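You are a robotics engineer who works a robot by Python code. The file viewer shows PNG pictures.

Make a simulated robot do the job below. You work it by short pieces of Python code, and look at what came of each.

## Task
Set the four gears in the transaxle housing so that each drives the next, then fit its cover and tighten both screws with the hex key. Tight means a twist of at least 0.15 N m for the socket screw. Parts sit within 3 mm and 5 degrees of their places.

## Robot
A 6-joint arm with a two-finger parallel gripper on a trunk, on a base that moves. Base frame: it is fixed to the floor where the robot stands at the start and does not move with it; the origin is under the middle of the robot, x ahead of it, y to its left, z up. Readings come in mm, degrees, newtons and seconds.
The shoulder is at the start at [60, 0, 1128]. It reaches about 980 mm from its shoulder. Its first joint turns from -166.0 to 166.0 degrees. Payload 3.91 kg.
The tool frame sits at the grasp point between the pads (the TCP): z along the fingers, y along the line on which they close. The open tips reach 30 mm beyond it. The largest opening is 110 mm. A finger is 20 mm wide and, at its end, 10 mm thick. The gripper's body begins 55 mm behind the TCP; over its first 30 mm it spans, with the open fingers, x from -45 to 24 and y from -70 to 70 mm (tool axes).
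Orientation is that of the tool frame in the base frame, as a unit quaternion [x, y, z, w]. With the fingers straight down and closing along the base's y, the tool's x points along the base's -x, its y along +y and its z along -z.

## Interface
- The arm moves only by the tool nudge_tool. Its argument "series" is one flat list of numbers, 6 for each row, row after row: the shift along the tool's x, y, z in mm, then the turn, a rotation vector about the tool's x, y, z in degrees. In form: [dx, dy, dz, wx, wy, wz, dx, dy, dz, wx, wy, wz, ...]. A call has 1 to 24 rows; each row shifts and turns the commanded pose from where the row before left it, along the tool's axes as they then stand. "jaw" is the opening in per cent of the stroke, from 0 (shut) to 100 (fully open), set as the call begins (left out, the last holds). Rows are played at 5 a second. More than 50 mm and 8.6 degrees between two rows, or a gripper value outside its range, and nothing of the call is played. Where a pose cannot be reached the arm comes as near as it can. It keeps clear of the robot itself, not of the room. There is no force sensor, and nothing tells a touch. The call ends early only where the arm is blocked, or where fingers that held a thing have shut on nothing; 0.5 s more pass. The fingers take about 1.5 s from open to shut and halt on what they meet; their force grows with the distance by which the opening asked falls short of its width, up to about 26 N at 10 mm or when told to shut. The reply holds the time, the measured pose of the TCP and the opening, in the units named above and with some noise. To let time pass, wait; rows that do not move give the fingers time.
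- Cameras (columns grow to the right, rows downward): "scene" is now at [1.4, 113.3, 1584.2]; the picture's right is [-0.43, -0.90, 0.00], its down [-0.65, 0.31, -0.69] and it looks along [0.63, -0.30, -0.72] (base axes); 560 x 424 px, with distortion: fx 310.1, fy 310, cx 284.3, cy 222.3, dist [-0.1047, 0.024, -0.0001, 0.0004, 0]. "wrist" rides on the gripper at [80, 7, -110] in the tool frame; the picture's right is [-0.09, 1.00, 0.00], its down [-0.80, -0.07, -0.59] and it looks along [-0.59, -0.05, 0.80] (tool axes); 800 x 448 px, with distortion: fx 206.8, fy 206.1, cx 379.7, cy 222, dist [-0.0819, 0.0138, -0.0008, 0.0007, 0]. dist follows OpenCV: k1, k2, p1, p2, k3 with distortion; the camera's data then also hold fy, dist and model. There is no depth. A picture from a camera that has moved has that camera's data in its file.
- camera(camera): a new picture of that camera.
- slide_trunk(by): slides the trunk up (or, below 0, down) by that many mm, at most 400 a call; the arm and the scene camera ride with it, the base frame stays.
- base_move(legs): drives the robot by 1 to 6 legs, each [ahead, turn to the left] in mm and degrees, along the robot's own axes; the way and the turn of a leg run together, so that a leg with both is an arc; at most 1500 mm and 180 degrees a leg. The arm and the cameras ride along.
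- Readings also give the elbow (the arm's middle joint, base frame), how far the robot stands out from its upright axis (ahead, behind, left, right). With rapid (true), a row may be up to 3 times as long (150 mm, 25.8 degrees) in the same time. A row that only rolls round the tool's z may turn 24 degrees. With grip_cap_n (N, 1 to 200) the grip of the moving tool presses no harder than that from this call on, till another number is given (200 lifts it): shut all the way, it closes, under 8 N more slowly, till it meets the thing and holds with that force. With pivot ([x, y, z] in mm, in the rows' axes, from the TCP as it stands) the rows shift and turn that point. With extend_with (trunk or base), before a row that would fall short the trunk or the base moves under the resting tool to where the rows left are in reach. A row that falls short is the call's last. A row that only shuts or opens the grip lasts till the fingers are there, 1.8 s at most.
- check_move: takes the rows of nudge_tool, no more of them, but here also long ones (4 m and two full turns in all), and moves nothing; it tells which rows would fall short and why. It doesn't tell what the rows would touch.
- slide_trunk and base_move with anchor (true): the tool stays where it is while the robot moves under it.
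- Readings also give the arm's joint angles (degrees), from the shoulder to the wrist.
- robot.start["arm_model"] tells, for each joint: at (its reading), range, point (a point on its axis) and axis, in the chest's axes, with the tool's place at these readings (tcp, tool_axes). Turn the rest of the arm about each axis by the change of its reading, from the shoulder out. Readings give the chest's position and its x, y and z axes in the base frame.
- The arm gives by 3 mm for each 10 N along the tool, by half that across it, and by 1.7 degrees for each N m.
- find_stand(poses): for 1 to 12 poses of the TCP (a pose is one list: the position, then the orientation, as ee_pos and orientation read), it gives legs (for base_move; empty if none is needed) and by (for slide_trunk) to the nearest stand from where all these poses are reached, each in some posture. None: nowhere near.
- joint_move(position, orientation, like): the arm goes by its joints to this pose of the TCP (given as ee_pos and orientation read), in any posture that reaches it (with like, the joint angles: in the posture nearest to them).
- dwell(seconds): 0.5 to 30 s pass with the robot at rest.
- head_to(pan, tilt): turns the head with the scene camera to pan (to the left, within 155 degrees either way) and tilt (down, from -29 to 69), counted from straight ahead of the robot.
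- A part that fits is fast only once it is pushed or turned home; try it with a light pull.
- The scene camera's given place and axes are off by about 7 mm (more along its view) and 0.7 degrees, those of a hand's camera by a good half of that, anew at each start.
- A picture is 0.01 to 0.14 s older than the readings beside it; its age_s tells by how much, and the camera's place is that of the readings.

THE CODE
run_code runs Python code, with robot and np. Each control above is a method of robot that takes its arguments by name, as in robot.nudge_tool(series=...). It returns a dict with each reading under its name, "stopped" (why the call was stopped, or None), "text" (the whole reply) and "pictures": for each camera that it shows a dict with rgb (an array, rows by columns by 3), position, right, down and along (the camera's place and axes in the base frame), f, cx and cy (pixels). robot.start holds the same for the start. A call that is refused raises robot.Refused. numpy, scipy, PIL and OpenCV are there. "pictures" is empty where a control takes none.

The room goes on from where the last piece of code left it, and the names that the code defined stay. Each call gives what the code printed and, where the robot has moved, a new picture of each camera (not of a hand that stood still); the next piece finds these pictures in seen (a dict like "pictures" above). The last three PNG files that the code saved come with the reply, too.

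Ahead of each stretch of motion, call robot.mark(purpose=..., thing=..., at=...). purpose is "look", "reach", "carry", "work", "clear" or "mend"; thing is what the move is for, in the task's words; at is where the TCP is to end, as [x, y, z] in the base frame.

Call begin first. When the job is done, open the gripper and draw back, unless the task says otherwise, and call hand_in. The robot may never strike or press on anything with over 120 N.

Request:
begin()

```text
The code runs in /workdir/runs/start0.
clock: 0.0
ee_pos: [239.3, -399.3, 1134.6]
orientation: [0.0, 1.0, 0.0, 0.0]
opening: 110.2
joint angles: [65.8, 10.3, 0.0, 113.4, 0.0, 56.2, -65.8]
elbow: [103.4, -98.2, 1515.7]
trunk travel left (down, up): [-553.0, 57.0]
robot x, y, heading: [1.3, -1.9, -0.0]
stands out: [292.0, 260.0, 263.0, 469.0]
chest position: [0.4, 0.7, 1128.3]
chest axes: [[1.0, 0.0001, 0.0], [-0.0001, 1.0, 0.0], [0.0, 0.0, 1.0]]
head pan, tilt: [-25.2, 46.0]
at 0 s; pictures: scene, wrist
```

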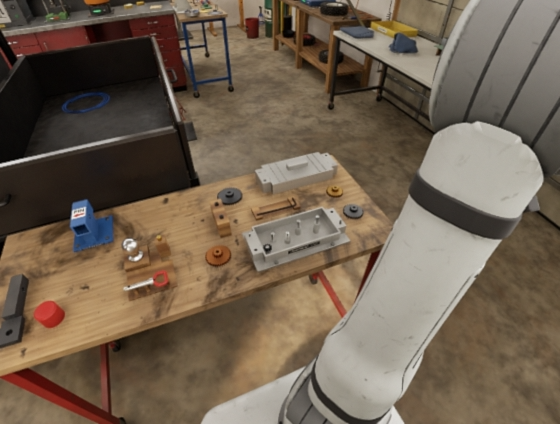

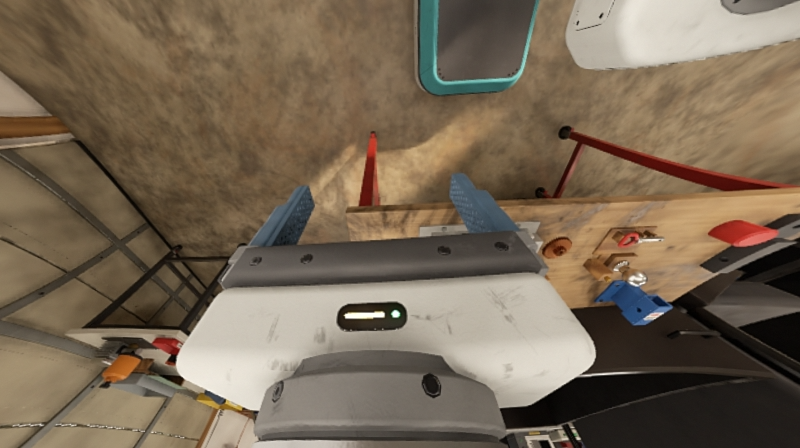

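```python
import cv2, json
from PIL import Image
s=robot.start
for k,v in s.items():
    if k!='pictures': print(k, v)
for c,p in s['pictures'].items():
    print(c,{k:v for k,v in p.items() if k!='rgb'})
im=s['pictures']['scene']['rgb']
Image.fromarray(im[130:300,180:400]).resize((1320,1020),Image.BICUBIC).save('a.png')
print([m for m in dir(robot) if not m.startswith('_')])
```

```text
stopped None
text clock: 0.0
ee_pos: [239.3, -399.3, 1134.6]
orientation: [0.0, 1.0, 0.0, 0.0]
opening: 110.2
joint angles: [65.8, 10.3, 0.0, 113.4, 0.0, 56.2, -65.8]
elbow: [103.4, -98.2, 1515.7]
trunk travel left (down, up): [-553.0, 57.0]
robot x, y, heading: [1.3, -1.9, -0.0]
stands out: [292.0, 260.0, 263.0, 469.0]
chest position: [0.4, 0.7, 1128.3]
chest axes: [[1.0, 0.0001, 0.0], [-0.0001, 1.0, 0.0], [0.0, 0.0, 1.0]]
head pan, tilt: [-25.2, 46.0]
clock 0.0
ee_pos [239.3, -399.3, 1134.6]
orientation [0.0, 1.0, 0.0, 0.0]
opening 110.2
joint angles [65.8, 10.3, 0.0, 113.4, 0.0, 56.2, -65.8]
elbow [103.4, -98.2, 1515.7]
trunk travel left (down, up) [-553.0, 57.0]
robot x, y, heading [1.3, -1.9, -0.0]
stands out [292.0, 260.0, 263.0, 469.0]
chest position [0.4, 0.7, 1128.3]
chest axes [[1.0, 0.0001, 0.0], [-0.0001, 1.0, 0.0], [0.0, 0.0, 1.0]]
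head pan, tilt [-25.2, 46.0]
arm_model {'at': [65.8, 10.35, 0.0, 113.44, -0.01, 56.21, -65.8], 'range': [[-164.0, 164.0], [-84.0, 118.0], [0.0, 0.0], [2.0, 147.0], [-164.0, 164.0], [-115.0, 115.0], [-172.0, 172.0]], 'point': [[60.0, 0.0, -159.8], [60.0, 0.0, 0.2], [68.8, -19.6, 118.2], [104.7, -99.4, 386.9], [153.6, -208.4, 352.4], [239.3, -399.1, 212.5], [239.3, -399.1, 142.5]], 'axis': [[0.0, 0.0, -1.0], [0.9121, 0.4099, 0.0], [0.0, 0.0, 0.0], [0.9121, 0.4099, 0.0], [0.3407, -0.7581, -0.5561], [0.9121, 0.4099, -0.0001], [-0.0001, -0.0001, -1.0]], 'slides': [False, False, False, False, False, False, False], 'tcp': [239.3, -399.1, 7.5], 'tool_axes': [[-1.0, -0.0001, 0.0001], [-0.0001, 1.0, -0.0001], [-0.0001, -0.0001, -1.0]]}
scene {'position': array([1.4000e+00, 1.1330e+02, 1.5842e+03]), 'right': array([-0.426 , -0.9047,  0.    ]), 'down': array([-0.6513,  0.3066, -0.6941]), 'along': array([ 0.628 , -0.2957, -0.7198]), 'f': 310.1, 'cx': 284.3, 'cy': 222.3, 'fy': 310.0, 'dist': array([-1.047e-01,  2.400e-02, -1.000e-04,  4.000e-04,  0.000e+00]), 'model': 'radial', 'age_s': 0.084}
wrist {'position': array([ 160.6, -391.7, 1244.8]), 'right': array([ 8.810e-02,  9.961e-01, -9.000e-04]), 'down': array([ 0.8007, -0.0702,  0.5948]), 'along': array([ 0.5924, -0.0531, -0.8039]), 'f': 206.8, 'cx': 379.7, 'cy': 222.0, 'fy': 206.1, 'dist': array([-0.0819,  0.0138, -0.0008,  0.0007,  0.    ]), 'model': 'radial', 'age_s': 0.085}
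['Refused', 'start']
at 0 s; pictures: a.png
```

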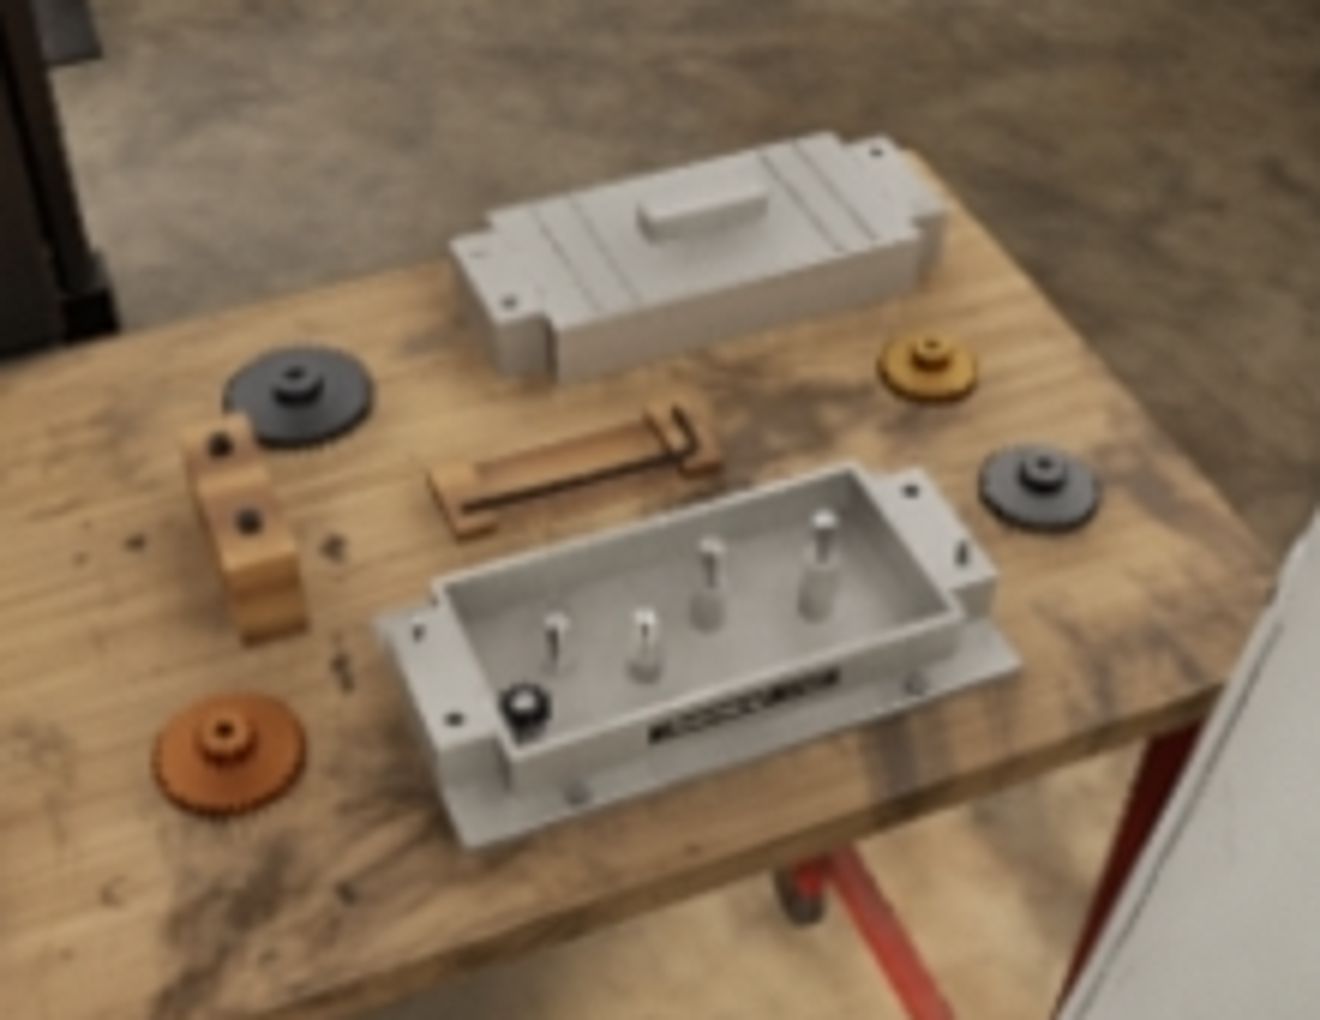

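```python
from scipy.spatial.transform import Rotation as Rot
from scipy.optimize import least_squares
np.set_printoptions(precision=2,suppress=True,linewidth=160)
def KD(p): return np.array([[p['f'],0,p['cx']],[0,p['fy'],p['cy']],[0,0,1.]]), np.array(p['dist'],float)
def RC(p):
    R=np.array([p['right'],p['down'],p['along']],float).T
    u,_,vt=np.linalg.svd(R); return u@vt
def ray(p,uv):
    K,D=KD(p); uv=np.array(uv,float).reshape(-1,1,2)
    n=cv2.undistortPointsIter(uv,K,D,None,None,(3,100,1e-9)).reshape(-1,2)
    d=np.c_[n,np.ones(len(n))]@RC(p).T
    return d/np.linalg.norm(d,axis=1)[:,None]
def proj(p,X):
    K,D=KD(p); X=np.array(X,float).reshape(-1,3)
    c=(X-np.array(p['position']))@RC(p)
    x=c[:,0]/c[:,2]; y=c[:,1]/c[:,2]; r2=x*x+y*y
    k=1+D[0]*r2+D[1]*r2**2+D[4]*r2**3
    xd=x*k+2*D[2]*x*y+D[3]*(r2+2*x*x); yd=y*k+D[2]*(r2+2*y*y)+2*D[3]*x*y
    return np.c_[K[0,0]*xd+K[0,2],K[1,1]*yd+K[1,2]]
def onz(p,uv,z):
    d=ray(p,uv); o=np.array(p['position'],float)
    return o+d*((z-o[2])/d[:,2])[:,None]
def tri(obs):
    A=np.zeros((3,3));b=np.zeros(3)
    for p,uv in obs:
        d=ray(p,uv)[0]; M=np.eye(3)-np.outer(d,d); A+=M; b+=M@np.array(p['position'],float)
    X=np.linalg.solve(A,b)
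    return X,[np.round(proj(p,X)[0]-np.array(uv),1) for p,uv in obs]
def snap(cam,n=8):
    ps=[robot.camera(camera=cam)['pictures'][cam] for _ in range(n)]
    p=dict(ps[-1]); p['rgb']=np.mean([q['rgb'].astype(np.float32) for q in ps],0)
    for k in ('position','right','down','along'): p[k]=np.mean([q[k] for q in ps],0)
    p['pos_sd']=np.std([q['position'] for q in ps],0)
    return p
def crop(p,x0,y0,x1,y1,sc,name,grid=10,pts=None,gamma=1.0,lines=None):
    im=p['rgb'] if isinstance(p,dict) else p
    c=np.clip(im[y0:y1,x0:x1].astype(np.float32),0,255)
    c=255*(c/255)**gamma
    c=cv2.resize(c,None,fx=sc,fy=sc,interpolation=cv2.INTER_CUBIC)
    c=np.clip(c,0,255).astype(np.uint8).copy()
    T=lambda u,v:(int(round((u-x0+.5)*sc-.5)),int(round((v-y0+.5)*sc-.5)))
    if grid:
        for u in range((x0//grid+1)*grid,x1,grid):
            a=T(u,y0)[0]; cv2.line(c,(a,0),(a,8),(255,255,0),1); cv2.putText(c,str(u),(a-12,20),0,0.38,(255,255,0),1)
        for v in range((y0//grid+1)*grid,y1,grid):
            a=T(x0,v)[1]; cv2.line(c,(0,a),(8,a),(255,255,0),1); cv2.putText(c,str(v),(10,a+4),0,0.38,(255,255,0),1)
    if pts is not None:
        for u,v in np.array(pts).reshape(-1,2): cv2.circle(c,T(u,v),2,(0,255,0),-1)
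    if lines is not None:
        for L in lines:
            cv2.polylines(c,[np.array([T(u,v) for u,v in L],np.int32)],False,(0,255,0),1,cv2.LINE_AA)
    Image.fromarray(c).save(name)
S0=snap('scene',16); W0=snap('wrist',8)
print(S0['pos_sd'],W0['pos_sd'],S0['position'],W0['position'])
crop(S0,190,140,380,290,7,'a.png')
crop(W0,400,190,700,330,5,'b.png',grid=20)
print(tri([(S0,(217.3,251.5)),(W0,(563,248))]))
```

```text
[0. 0. 0.] [0. 0. 0.] [   1.4  113.3 1584.2] [ 160.6 -391.7 1244.8]
(array([570.36,  53.72, 884.61]), [array([0.9, 4.7]), array([-0.2,  5.2])])
at 0 s; pictures: a.png, b.png
```

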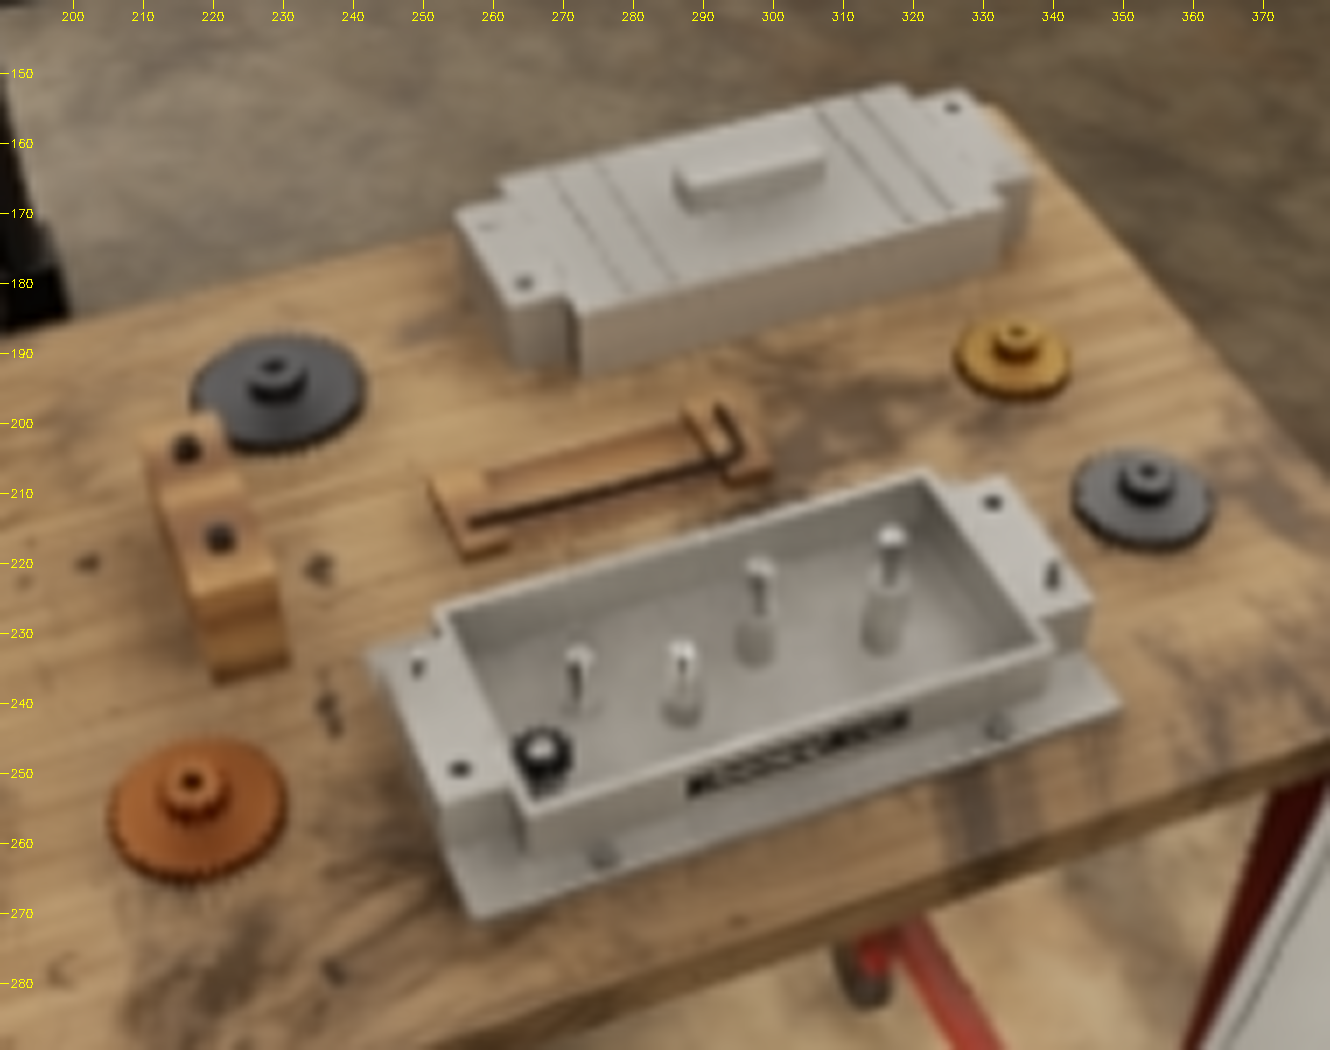

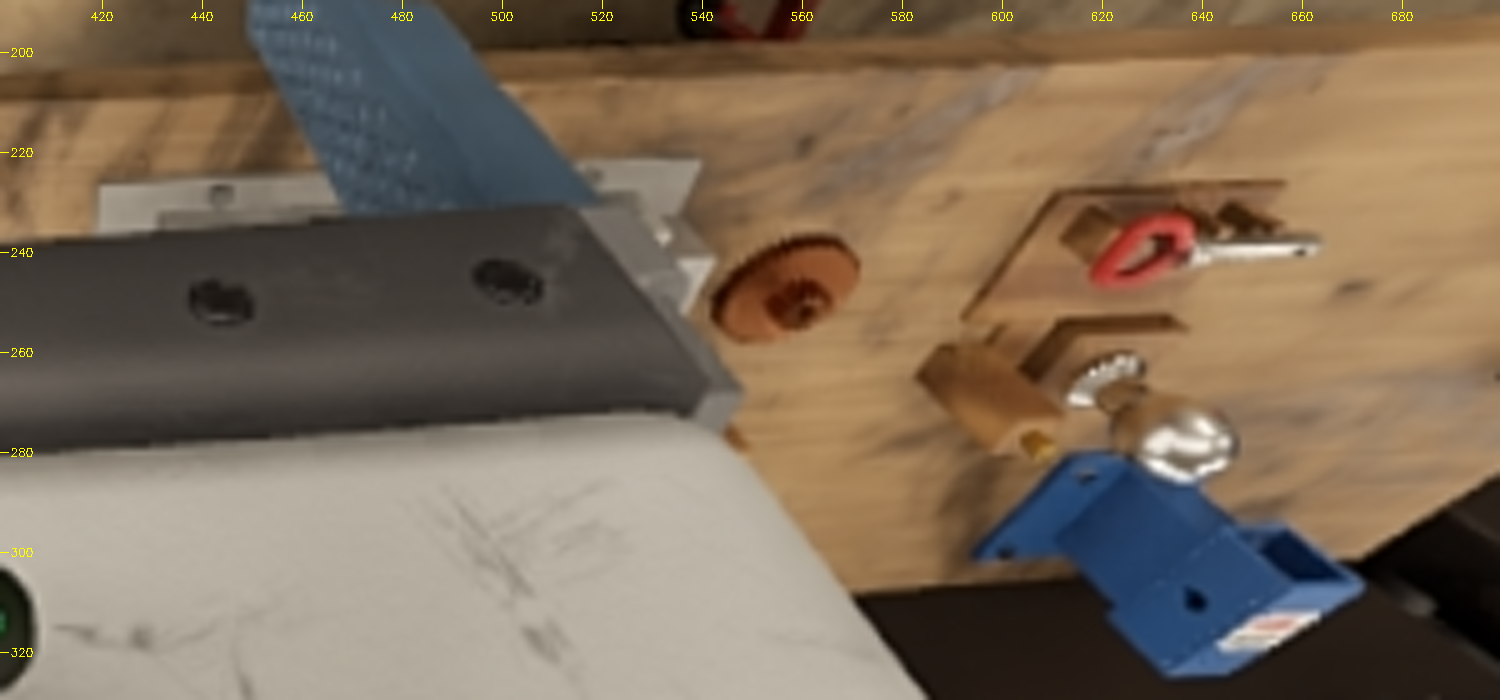

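```python
print(tri([(S0,(217,251.2)),(W0,(561.5,251.5))]))
print(tri([(S0,(258,270.5)),(W0,(539.7,221.5))]))
print(tri([(S0,(350,240.5)),(W0,(419.5,226.5))]))
print(tri([(S0,(332,243)),(W0,(444,228.5))]))
def ortho(p,x0,x1,y0,y1,z,sc,name=None,grid=20,pts=None,gamma=1.0,circ=None):
    # picture: up=+x, left=+y
    xs=np.arange(x1,x0,-1/sc); ys=np.arange(y1,y0,-1/sc)
    Y,X=np.meshgrid(ys,xs)
    uv=proj(p,np.c_[X.ravel(),Y.ravel(),np.full(X.size,z)]).astype(np.float32)
    o=cv2.remap(np.asarray(p['rgb'],np.float32),uv[:,0].reshape(X.shape),uv[:,1].reshape(X.shape),cv2.INTER_CUBIC)
    raw=o.copy()
    o=(255*(np.clip(o,0,255)/255)**gamma).astype(np.uint8).copy()
    T=lambda x,y:(int(round((y1-y)*sc)),int(round((x1-x)*sc)))
    if grid:
        for y in np.arange(np.ceil(y0/grid)*grid,y1,grid):
            a=T(0,y)[0]; cv2.line(o,(a,0),(a,8),(255,255,0),1); cv2.putText(o,'%d'%y,(a-14,20),0,0.38,(255,255,0),1)
        for x in np.arange(np.ceil(x0/grid)*grid,x1,grid):
            a=T(x,0)[1]; cv2.line(o,(0,a),(8,a),(255,255,0),1); cv2.putText(o,'%d'%x,(10,a+4),0,0.38,(255,255,0),1)
    if pts is not None:
        for q in pts: cv2.drawMarker(o,T(q[0],q[1]),(0,255,0),cv2.MARKER_CROSS,9,1)
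    if circ is not None:
        for q in circ: cv2.circle(o,T(q[0],q[1]),int(round(q[2]*sc)),(0,255,0),1,cv2.LINE_AA)
    if name: Image.fromarray(o).save(name)
    return raw
ortho(S0,430,950,-440,150,865,2,'a.png',grid=50);
```

```text
(array([577.91,  53.45, 883.92]), [array([0.5, 3.3]), array([-0.2,  3.6])])
(array([481.16, -33.41, 865.68]), [array([0.6, 2.4]), array([-0.1,  2.9])])
(array([ 464.83, -326.45,  868.72]), [array([0.4, 1.6]), array([-0.1,  2.1])])
(array([ 475.81, -269.3 ,  871.66]), [array([0.5, 2.2]), array([-0.2,  2.8])])
at 0 s; pictures: a.png
```

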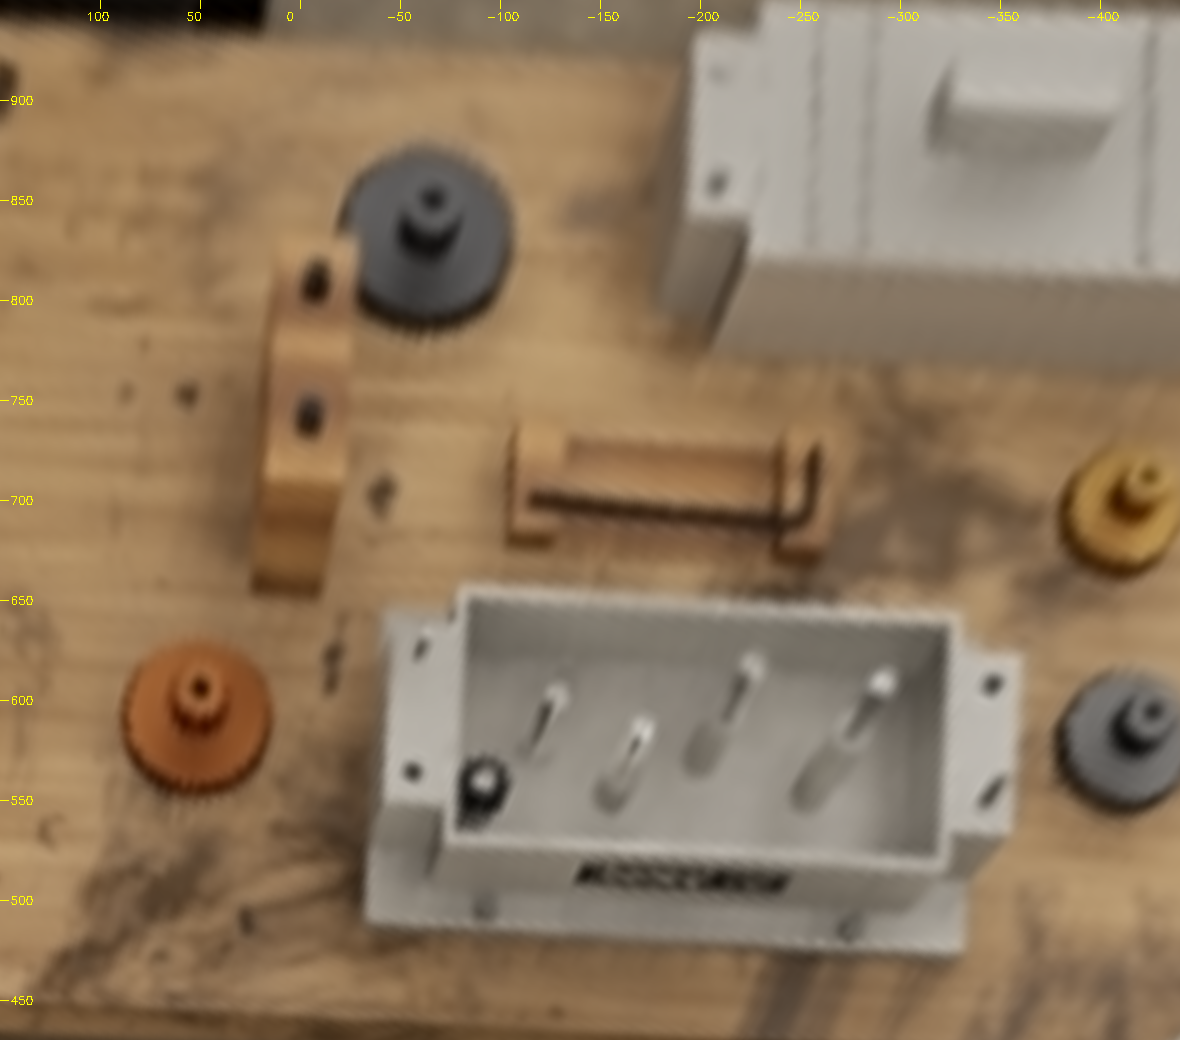

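```python
print(onz(W0,[(373,132),(565,132),(540,192),(430,92),(520,85),(575,65)],0))
print(onz(W0,[(430,92),(520,85),(575,65),(700,55)],300))
print(onz(W0,[(347,212),(600,203),(790,192)],862))
print(onz(S0,[(313,282),(105,352),(205,420),(300,370)],0),onz(S0,[(205,420),(300,370)],300))
for nm,uv,z in [('orange',(217,251.2),884),('big',(228.6,192),884),('yellow',(335,187),884),('grey',(353.6,207),884),('handle',(297,163),935),('s1',(216.3,203.5),925),('s2',(221,216.3),925),('h1',(255.3,249.5),915),('h2',(331.3,211.3),915),('key',(257,214.3),885),('key2',(294,205),885)]:
    print(nm,onz(S0,[uv],z))
q=[0,1,0,0]
P=[[580,53,900]+q,[830,-60,900]+q,[830,-60,1000]+q,[690,-410,900]+q,[580,-410,900]+q,[830,-330,950]+q,[830,-330,1050]+q,[520,-45,1000]+q]
print(robot.find_stand(poses=P)['text'])
crop(W0,300,0,800,230,3,'a.png',grid=50)
```

```text
[[ 434.24 -455.71    0.  ]
 [ 505.67  690.62    0.  ]
 [ 914.37  676.73    0.  ]
 [ 255.84 -137.45    0.  ]
 [ 247.87  339.21    0.  ]
 [ 168.23  608.38    0.  ]]
[[ 232.88 -198.73  300.  ]
 [ 226.84  163.06  300.  ]
 [ 166.39  367.36  300.  ]
 [ 175.12  829.34  300.  ]]
[[ 408.65 -487.14  862.  ]
 [ 433.1   100.66  862.  ]
 [ 441.48  504.2   862.  ]]
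[[ 858.95 -481.1     0.  ]
 [ 928.21  718.15    0.  ]
 [ 410.52  318.03    0.  ]
 [ 432.41 -175.3     0.  ]] [[ 333.04  279.26  300.  ]
 [ 350.79 -120.65  300.  ]]
orange [[590.07  51.41 884.  ]]
big [[827.42 -61.35 884.  ]]
yellow [[ 692.91 -410.64  884.  ]]
grey [[ 578.2  -411.96  884.  ]]
handle [[ 815.54 -320.32  935.  ]]
s1 [[742.46   1.53 925.  ]]
s2 [[680.82   4.93 925.  ]]
h1 [[524.74 -44.37 915.  ]]
h2 [[ 565.95 -314.18  915.  ]]
key [[ 681.12 -109.73  885.  ]]
key2 [[ 669.74 -236.9   885.  ]]
legs: [[0.0, -33.7], [270.4, 0.0], [0.0, 33.7]]
by: -100.0
at 0 s; pictures: scene, wrist, a.png
```

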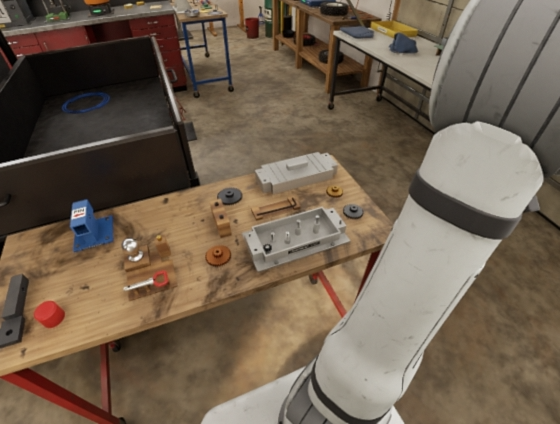

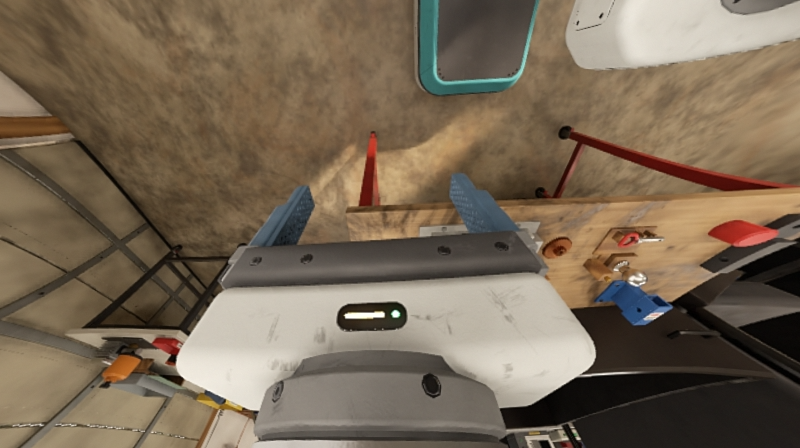

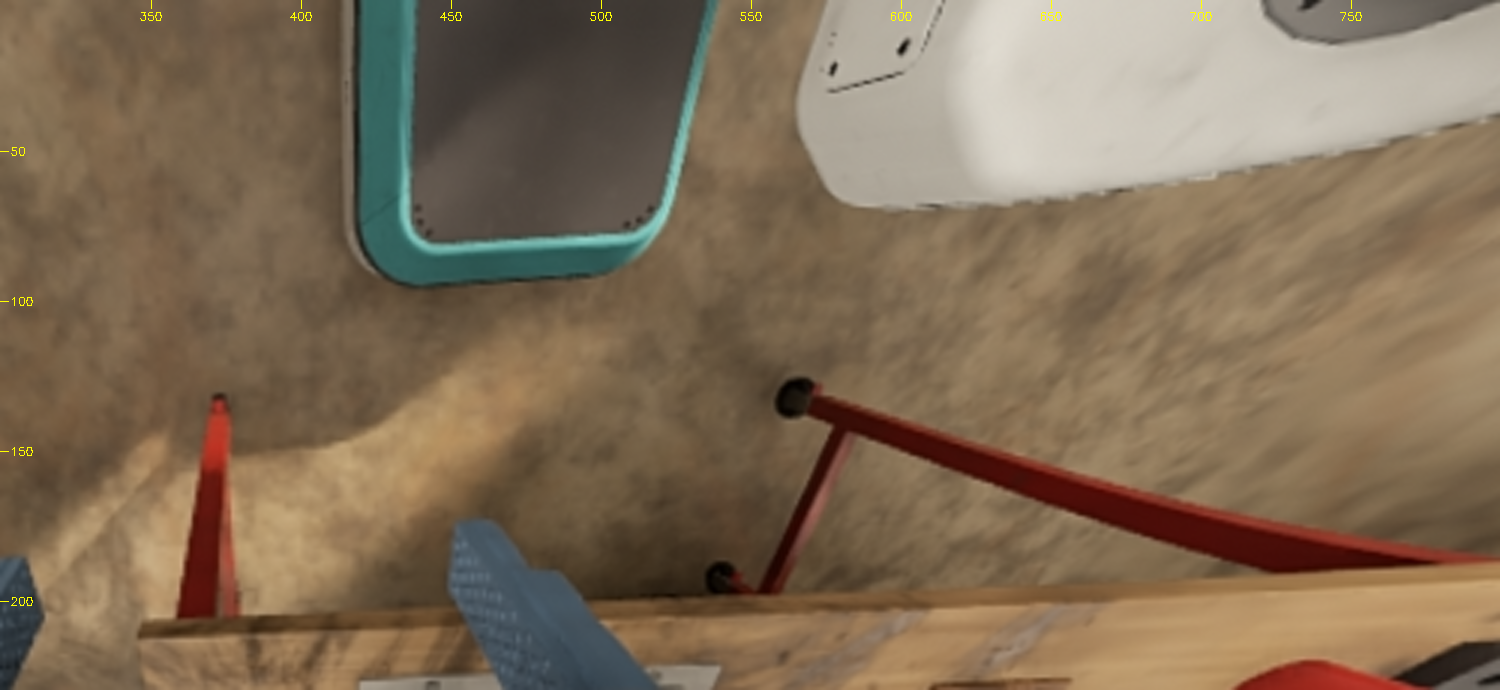

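```python
robot.mark(purpose='reach',thing='gears and transaxle housing on the bench',at=[399,-399,1135])
r=robot.base_move(legs=[[160,0]])
print(r['text'])
S1=snap('scene',16); W1=snap('wrist',8)
c=robot.camera(camera='wrist'); print({k:v for k,v in c.items() if k!='pictures'})
print(S1['position'],S1['along'],W1['position'])
uv=proj(S1,[[660,-200,880]]);print(uv)
crop(S1,195,170,425,345,6,'a.png')
crop(W1,300,60,700,260,4,'b.png',grid=20)
```

```text
clock: 1.8
ee_pos: [397.2, -398.7, 1134.5]
orientation: [0.0, 1.0, 0.0, 0.0]
opening: 110.2
joint angles: [65.8, 10.3, 0.0, 113.4, 0.0, 56.2, -65.8]
elbow: [259.7, -99.2, 1514.8]
trunk travel left (down, up): [-553.0, 57.0]
robot x, y, heading: [154.5, 0.5, -0.0]
stands out: [293.0, 260.0, 263.0, 469.0]
chest position: [158.4, -0.8, 1127.3]
chest axes: [[1.0, -0.0001, -0.0007], [0.0001, 1.0, 0.0], [0.0007, 0.0, 1.0]]
head pan, tilt: [-25.2, 46.0]
{'stopped': None, 'text': 'taken', 'taken': ''}
[ 159.6  113.3 1584.2] [ 0.63 -0.3  -0.72] [ 318.5 -391.8 1244.7]
[[308.03 244.76]]
at 2 s; pictures: scene, wrist, a.png, b.png
```

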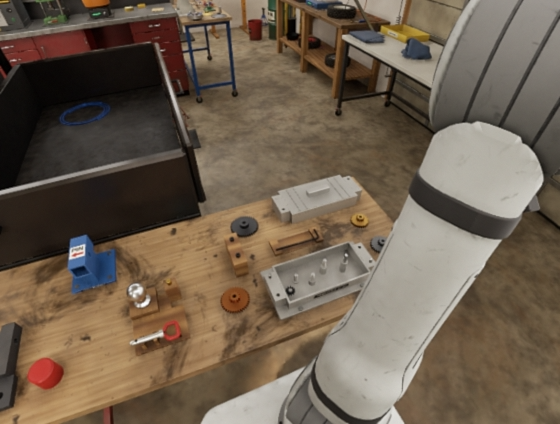

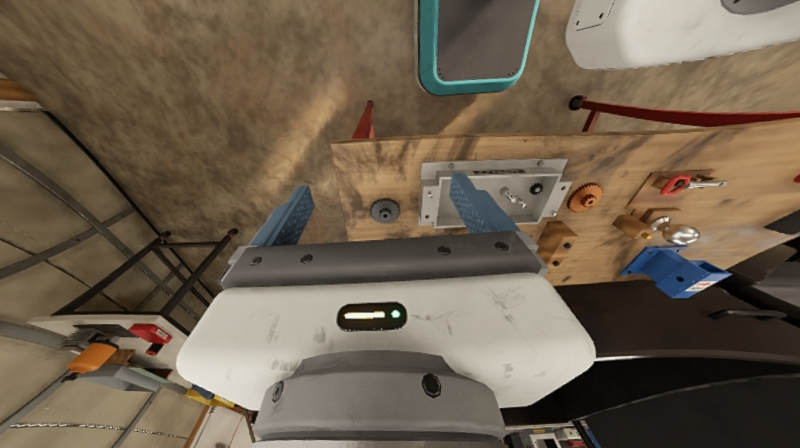

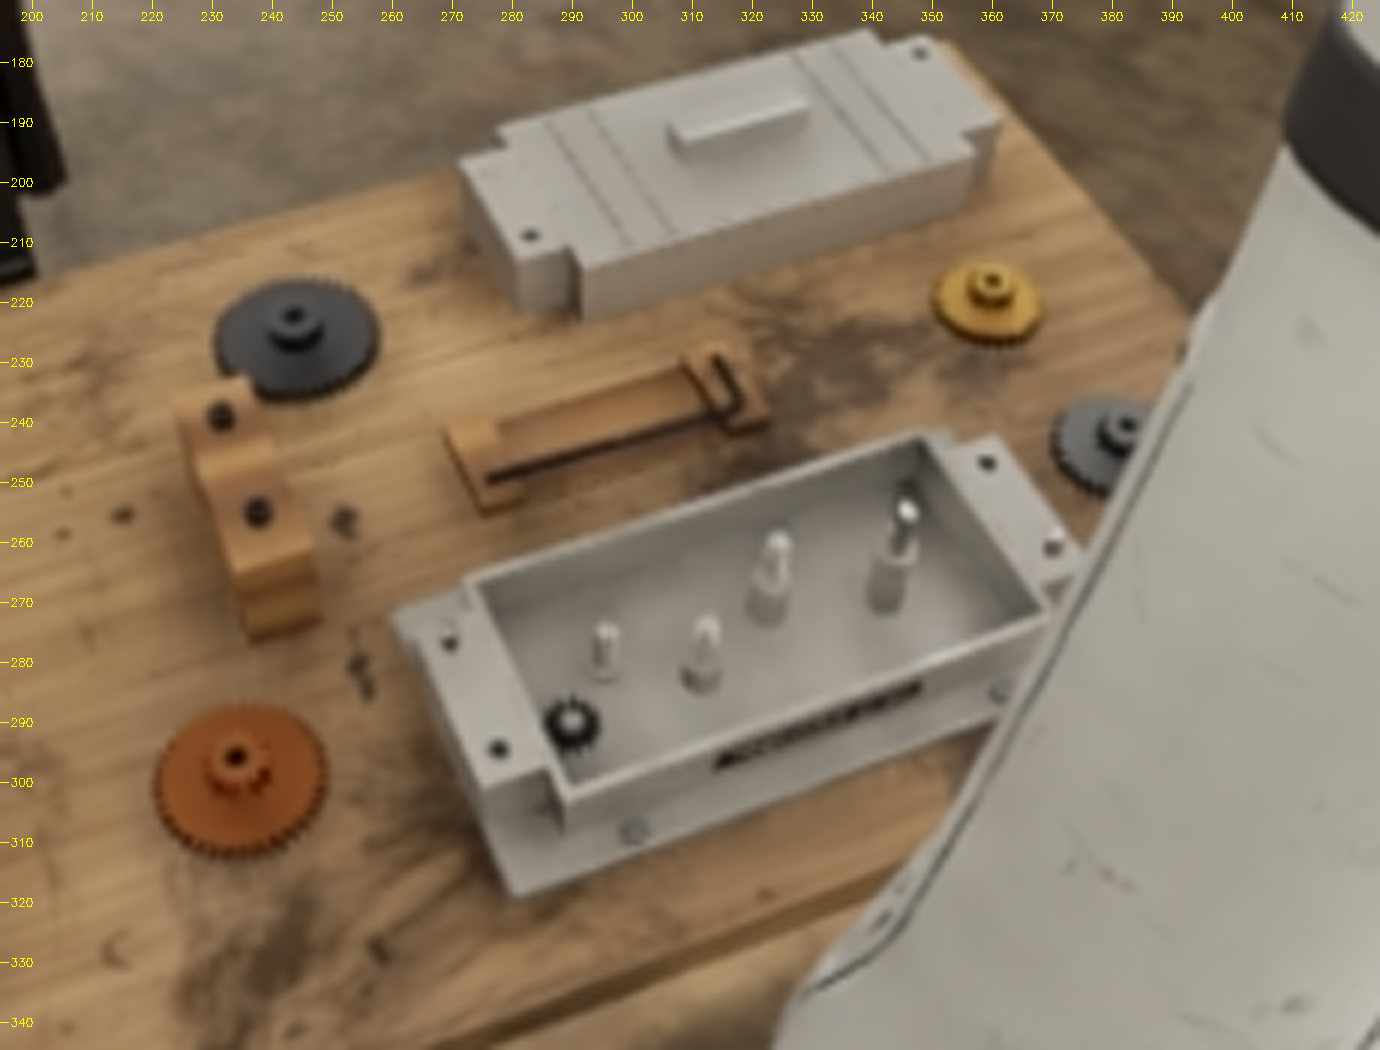

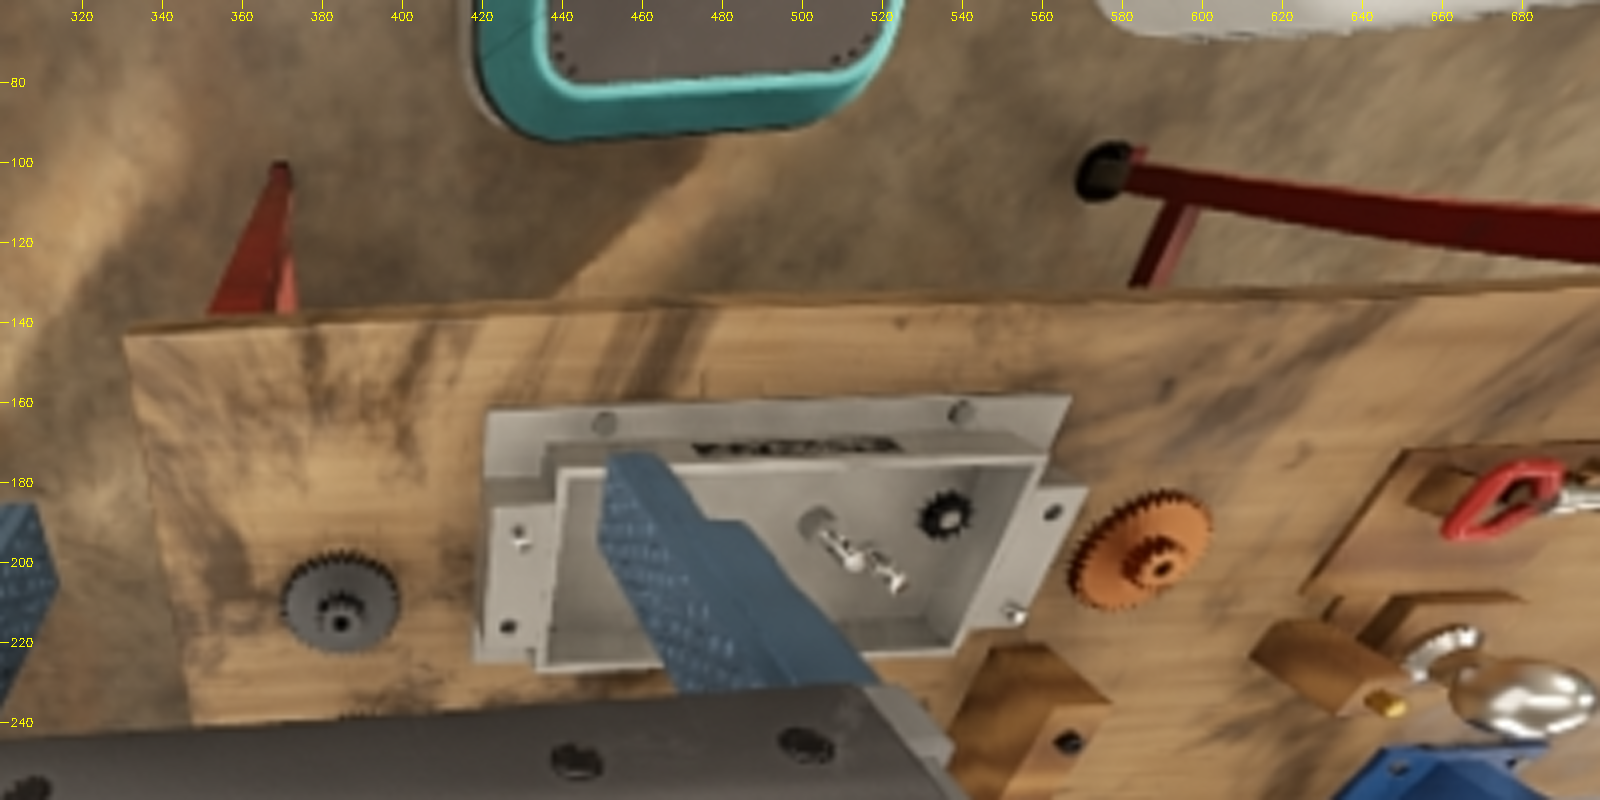

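```python
for nm,o in dict(orange=[(S0,(217,251.2)),(S1,(234,295.7)),(W0,(561.5,251.5)),(W1,(590,201.5))],
 grey=[(S0,(353.6,207)),(S1,(382.6,240.5)),(W1,(384.7,215.2))],
 h1=[(S0,(255.3,249.5)),(S1,(277.8,294.4)),(W1,(562.7,187.7))],
 h2=[(S0,(331.3,211.3)),(S1,(359.3,246.8)),(W1,(426.7,216))],
 p1=[(S0,(272.3,233)),(S1,(295.6,274.6)),(W1,(524,205))],
 p2=[(S0,(287,232.3)),(S1,(312.7,273.8)),(W1,(513,200))],
 p4=[(S0,(316.8,216.2)),(S1,(346,254.5))],
 m=[(S0,(267,246.5)),(S1,(290,289.3)),(W1,(537.3,189.5))],
 s2=[(S0,(221,216.3)),(S1,(237.6,254.7)),(W1,(567,245))],
 ch=[(S0,(264.5,180)),(S1,(283,208.8))],
 ).items(): print(nm,tri(o))

CMD={'p':np.array(r['ee_pos'],float),'R':Rot.from_quat([0,1,0,0])}
DOWN=Rot.from_quat([0,1,0,0])
def yawR(a): return Rot.from_euler('z',a,degrees=True)*DOWN
LOG=[]
from scipy.spatial.transform import Slerp
def rows_from(poses,p0=None,R0=None):
    p=CMD['p'] if p0 is None else p0; R=CMD['R'] if R0 is None else R0; out=[]
    for q,Q in poses:
        out.append(np.r_[R.inv().apply(np.array(q)-p),np.degrees((R.inv()*Q).as_rotvec())]); p=np.array(q,float);R=Q
    return np.array(out)
def plan(wps,step=35,astep=7,blend=30):
    P=[CMD['p']]+[np.array(w[0],float) for w in wps]; Rs=[CMD['R']]
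    for w in wps: Rs.append(w[1] if len(w)>1 and w[1] is not None else Rs[-1])
    c=[0]
    for i in range(1,len(P)):
        c.append(c[-1]+max(np.linalg.norm(P[i]-P[i-1])/step,np.degrees((Rs[i-1].inv()*Rs[i]).magnitude())/astep,1e-3))
    c=np.array(c);P=np.array(P);T=c[-1]
    sl=Slerp(c,Rot.concatenate(Rs))
    def pos(t):
        w=min(blend/step,t,T-t); ts=t+np.linspace(-w,w,21)
        return np.array([np.interp(ts,c,P[:,k]).mean() for k in range(3)])
    n=1
    while True:
        v=np.array([min(1,0.45*(i+1),0.35*(n-i)) for i in range(n)])
        if v.sum()>=T: break
        n+=1
    ts=np.clip(np.cumsum(v)/v.sum()*T,0,T)
    return [(pos(t),sl(t)) for t in ts]
def play(poses,jaw=None,cap=None,quiet=False):
    global last
    nch=int(np.ceil(len(poses)/24)); k=int(np.ceil(len(poses)/nch))
    for i in range(0,len(poses),k):
        ch=poses[i:i+k]; kw={}
        if i==0 and jaw is not None: kw['jaw']=float(jaw)
        if i==0 and cap is not None: kw['grip_cap_n']=cap
        last=robot.nudge_tool(series=[float(x) for x in np.round(rows_from(ch).ravel(),4)],**kw)
        CMD['p']=np.array(ch[-1][0],float);CMD['R']=ch[-1][1]
        LOG.append((CMD['p'].copy(),CMD['R'],last))
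        if last['stopped']:
            print('STOPPED',last['text']); return last
    if not quiet: status()
    return last
def status():
    e=np.array(last['ee_pos']); dR=np.degrees((Rot.from_quat(last['orientation'])*CMD['R'].inv()).as_rotvec())
    print('t',last['clock'],'ee',e,'err',e-CMD['p'],'rot',dR,'open',last['opening'],'q',last['joint angles'])
def go(*wps,jaw=None,cap=None,step=35,astep=7,blend=30,quiet=False):
    return play(plan(wps,step,astep,blend),jaw,cap,quiet)
V={}
def view(name,n=6):
    p=snap('wrist',n); p['ee']=np.array(last['ee_pos']); p['q']=np.array(last['orientation']); p['cmd']=(CMD['p'].copy(),CMD['R']); p['open']=last['opening']; p['j']=last['joint angles']; V[name]=p; return p
```

```text
orange (array([579.68,  54.26, 882.2 ]), [array([0.2, 3.3]), array([1.2, 2.8]), array([-0.6,  3.6]), array([0.3, 3.3])])
grey (array([ 567.38, -402.61,  892.69]), [array([-0.1,  0.9]), array([0.8, 0.6]), array([0.2, 2.5])])
h1 (array([529.93, -46.22, 900.94]), [array([0.3, 1.6]), array([1. , 1.3]), array([0.4, 4.2])])
h2 (array([ 569.38, -317.54,  905.36]), [array([0. , 1.2]), array([0.8, 0.8]), array([0.2, 3.1])])
p1 (array([ 565.97, -114.17,  899.93]), [array([0.2, 2. ]), array([1. , 0.8]), array([0.5, 4.2])])
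p2 (array([ 542.33, -150.98,  911.68]), [array([0.3, 1.5]), array([0.8, 0.8]), array([0.4, 3.6])])
p4 (array([ 544.93, -248.19,  940.25]), [array([-0.1,  0. ]), array([ 0.1, -0. ])])
m (array([539.68, -85.2 , 883.94]), [array([0.2, 1.5]), array([1. , 1.2]), array([0.3, 3.8])])
s2 (array([669.42,   7.85, 927.57]), [array([0.1, 2.1]), array([0.9, 1.7]), array([0.3, 4.9])])
ch (array([ 798.41, -184.76,  914.49]), [array([-0.4,  0.2]), array([ 0.4, -0.3])])
at 2 s; pictures: none, as the robot has not moved
```

```python
robot.mark(purpose='look',thing='posts in the transaxle housing, on the way to the first gear',at=[605,-200,1000])
go(([605,-200,1000],DOWN),jaw=45,step=45)
A=view('A',10); print(A['position']-A['ee'],A['along'],A['right'])
crop(A,200,0,620,200,4,'a.png',grid=20)
```

```text
t 4.0 ee [ 604.7 -200.4  999.6] err [-0.3 -0.4 -0.4] rot [-0.23  0.    0.  ] open 49.5 q [27.3, 22.5, 0.0, 121.6, -0.2, 35.8, -27.0]
[-79.5   7.2 110.6] [ 0.59 -0.06 -0.8 ] [ 0.09  1.   -0.  ]
at 4 s; pictures: scene, wrist, a.png
```

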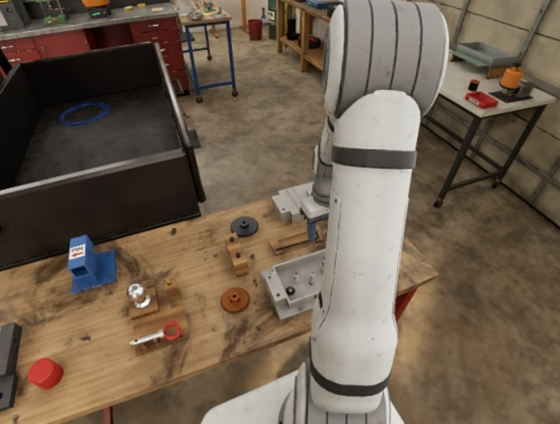

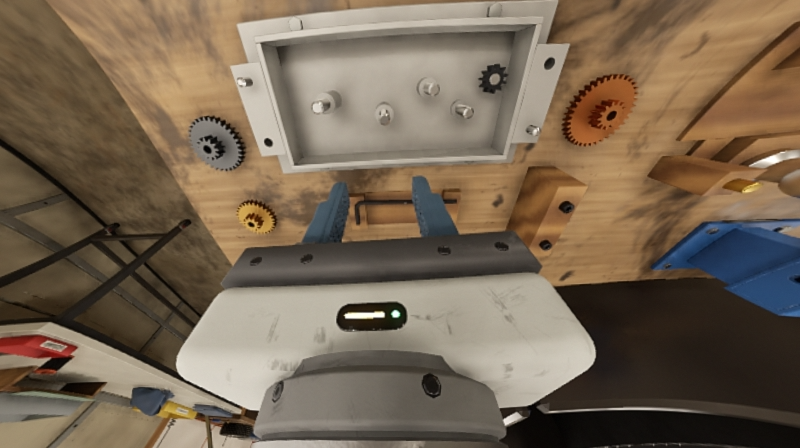

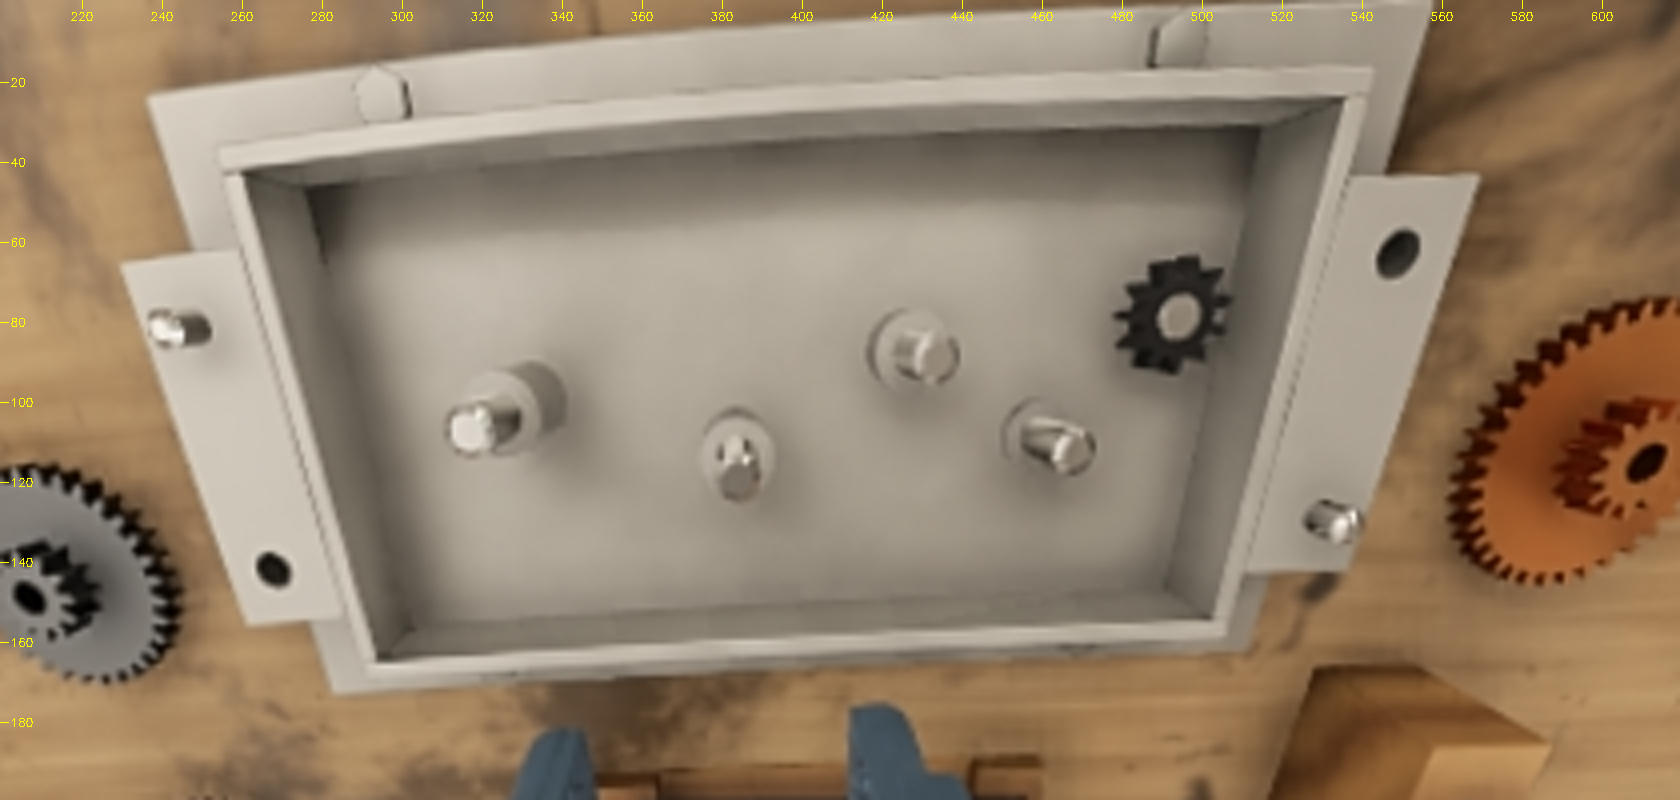

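```python
for nm,o in dict(orange=[(W0,(561.5,251.5)),(W1,(590,201.5)),(A,(611,115))],
 grey=[(W1,(384.7,215.2)),(A,(207,149))],
 h1=[(W1,(562.7,187.7)),(A,(549,63))],
 h2=[(W1,(426.7,216)),(A,(268,142))],
 p1=[(W1,(524,205)),(A,(468,112.7))],
 p2=[(W1,(513,200)),(A,(434,89.5))],
 m=[(W1,(537.3,189.5)),(A,(494.3,78.7))],
 c1=[(W1,(421.5,162.3)),(A,(236.3,24.5)),(W0,(419.5,226.5))],
 ).items(): print(nm,tri(o))
ortho(A,460,750,-460,-160,866,4,'a.png')
ortho(A,460,750,-190,110,866,4,'b.png');
```

```text
orange (array([575.61,  59.11, 873.79]), [array([-0.3,  0.1]), array([ 0.2, -0.4]), array([0.4, 0.4])])
grey (array([ 572.27, -403.  ,  876.1 ]), [array([ 0., -0.]), array([-0.,  0.])])
h1 (array([524.38, -44.48, 893.92]), [array([-0.1,  0. ]), array([ 0.3, -0.1])])
h2 (array([ 570.68, -315.59,  892.58]), [array([ 0., -0.]), array([-0.,  0.])])
p1 (array([ 562.44, -110.64,  889.8 ]), [array([-0.,  0.]), array([ 0.1, -0.1])])
p2 (array([ 539.33, -148.02,  903.2 ]), [array([ 0.1, -0. ]), array([-0.1,  0.1])])
m (array([535.  , -83.4 , 876.55]), [array([-0.2,  0.1]), array([ 0.4, -0.3])])
c1 (array([ 466.92, -324.22,  858.56]), [array([-0.3,  0.1]), array([ 0.2, -0.3]), array([0.1, 0. ])])
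at 4 s; pictures: a.png, b.png
```

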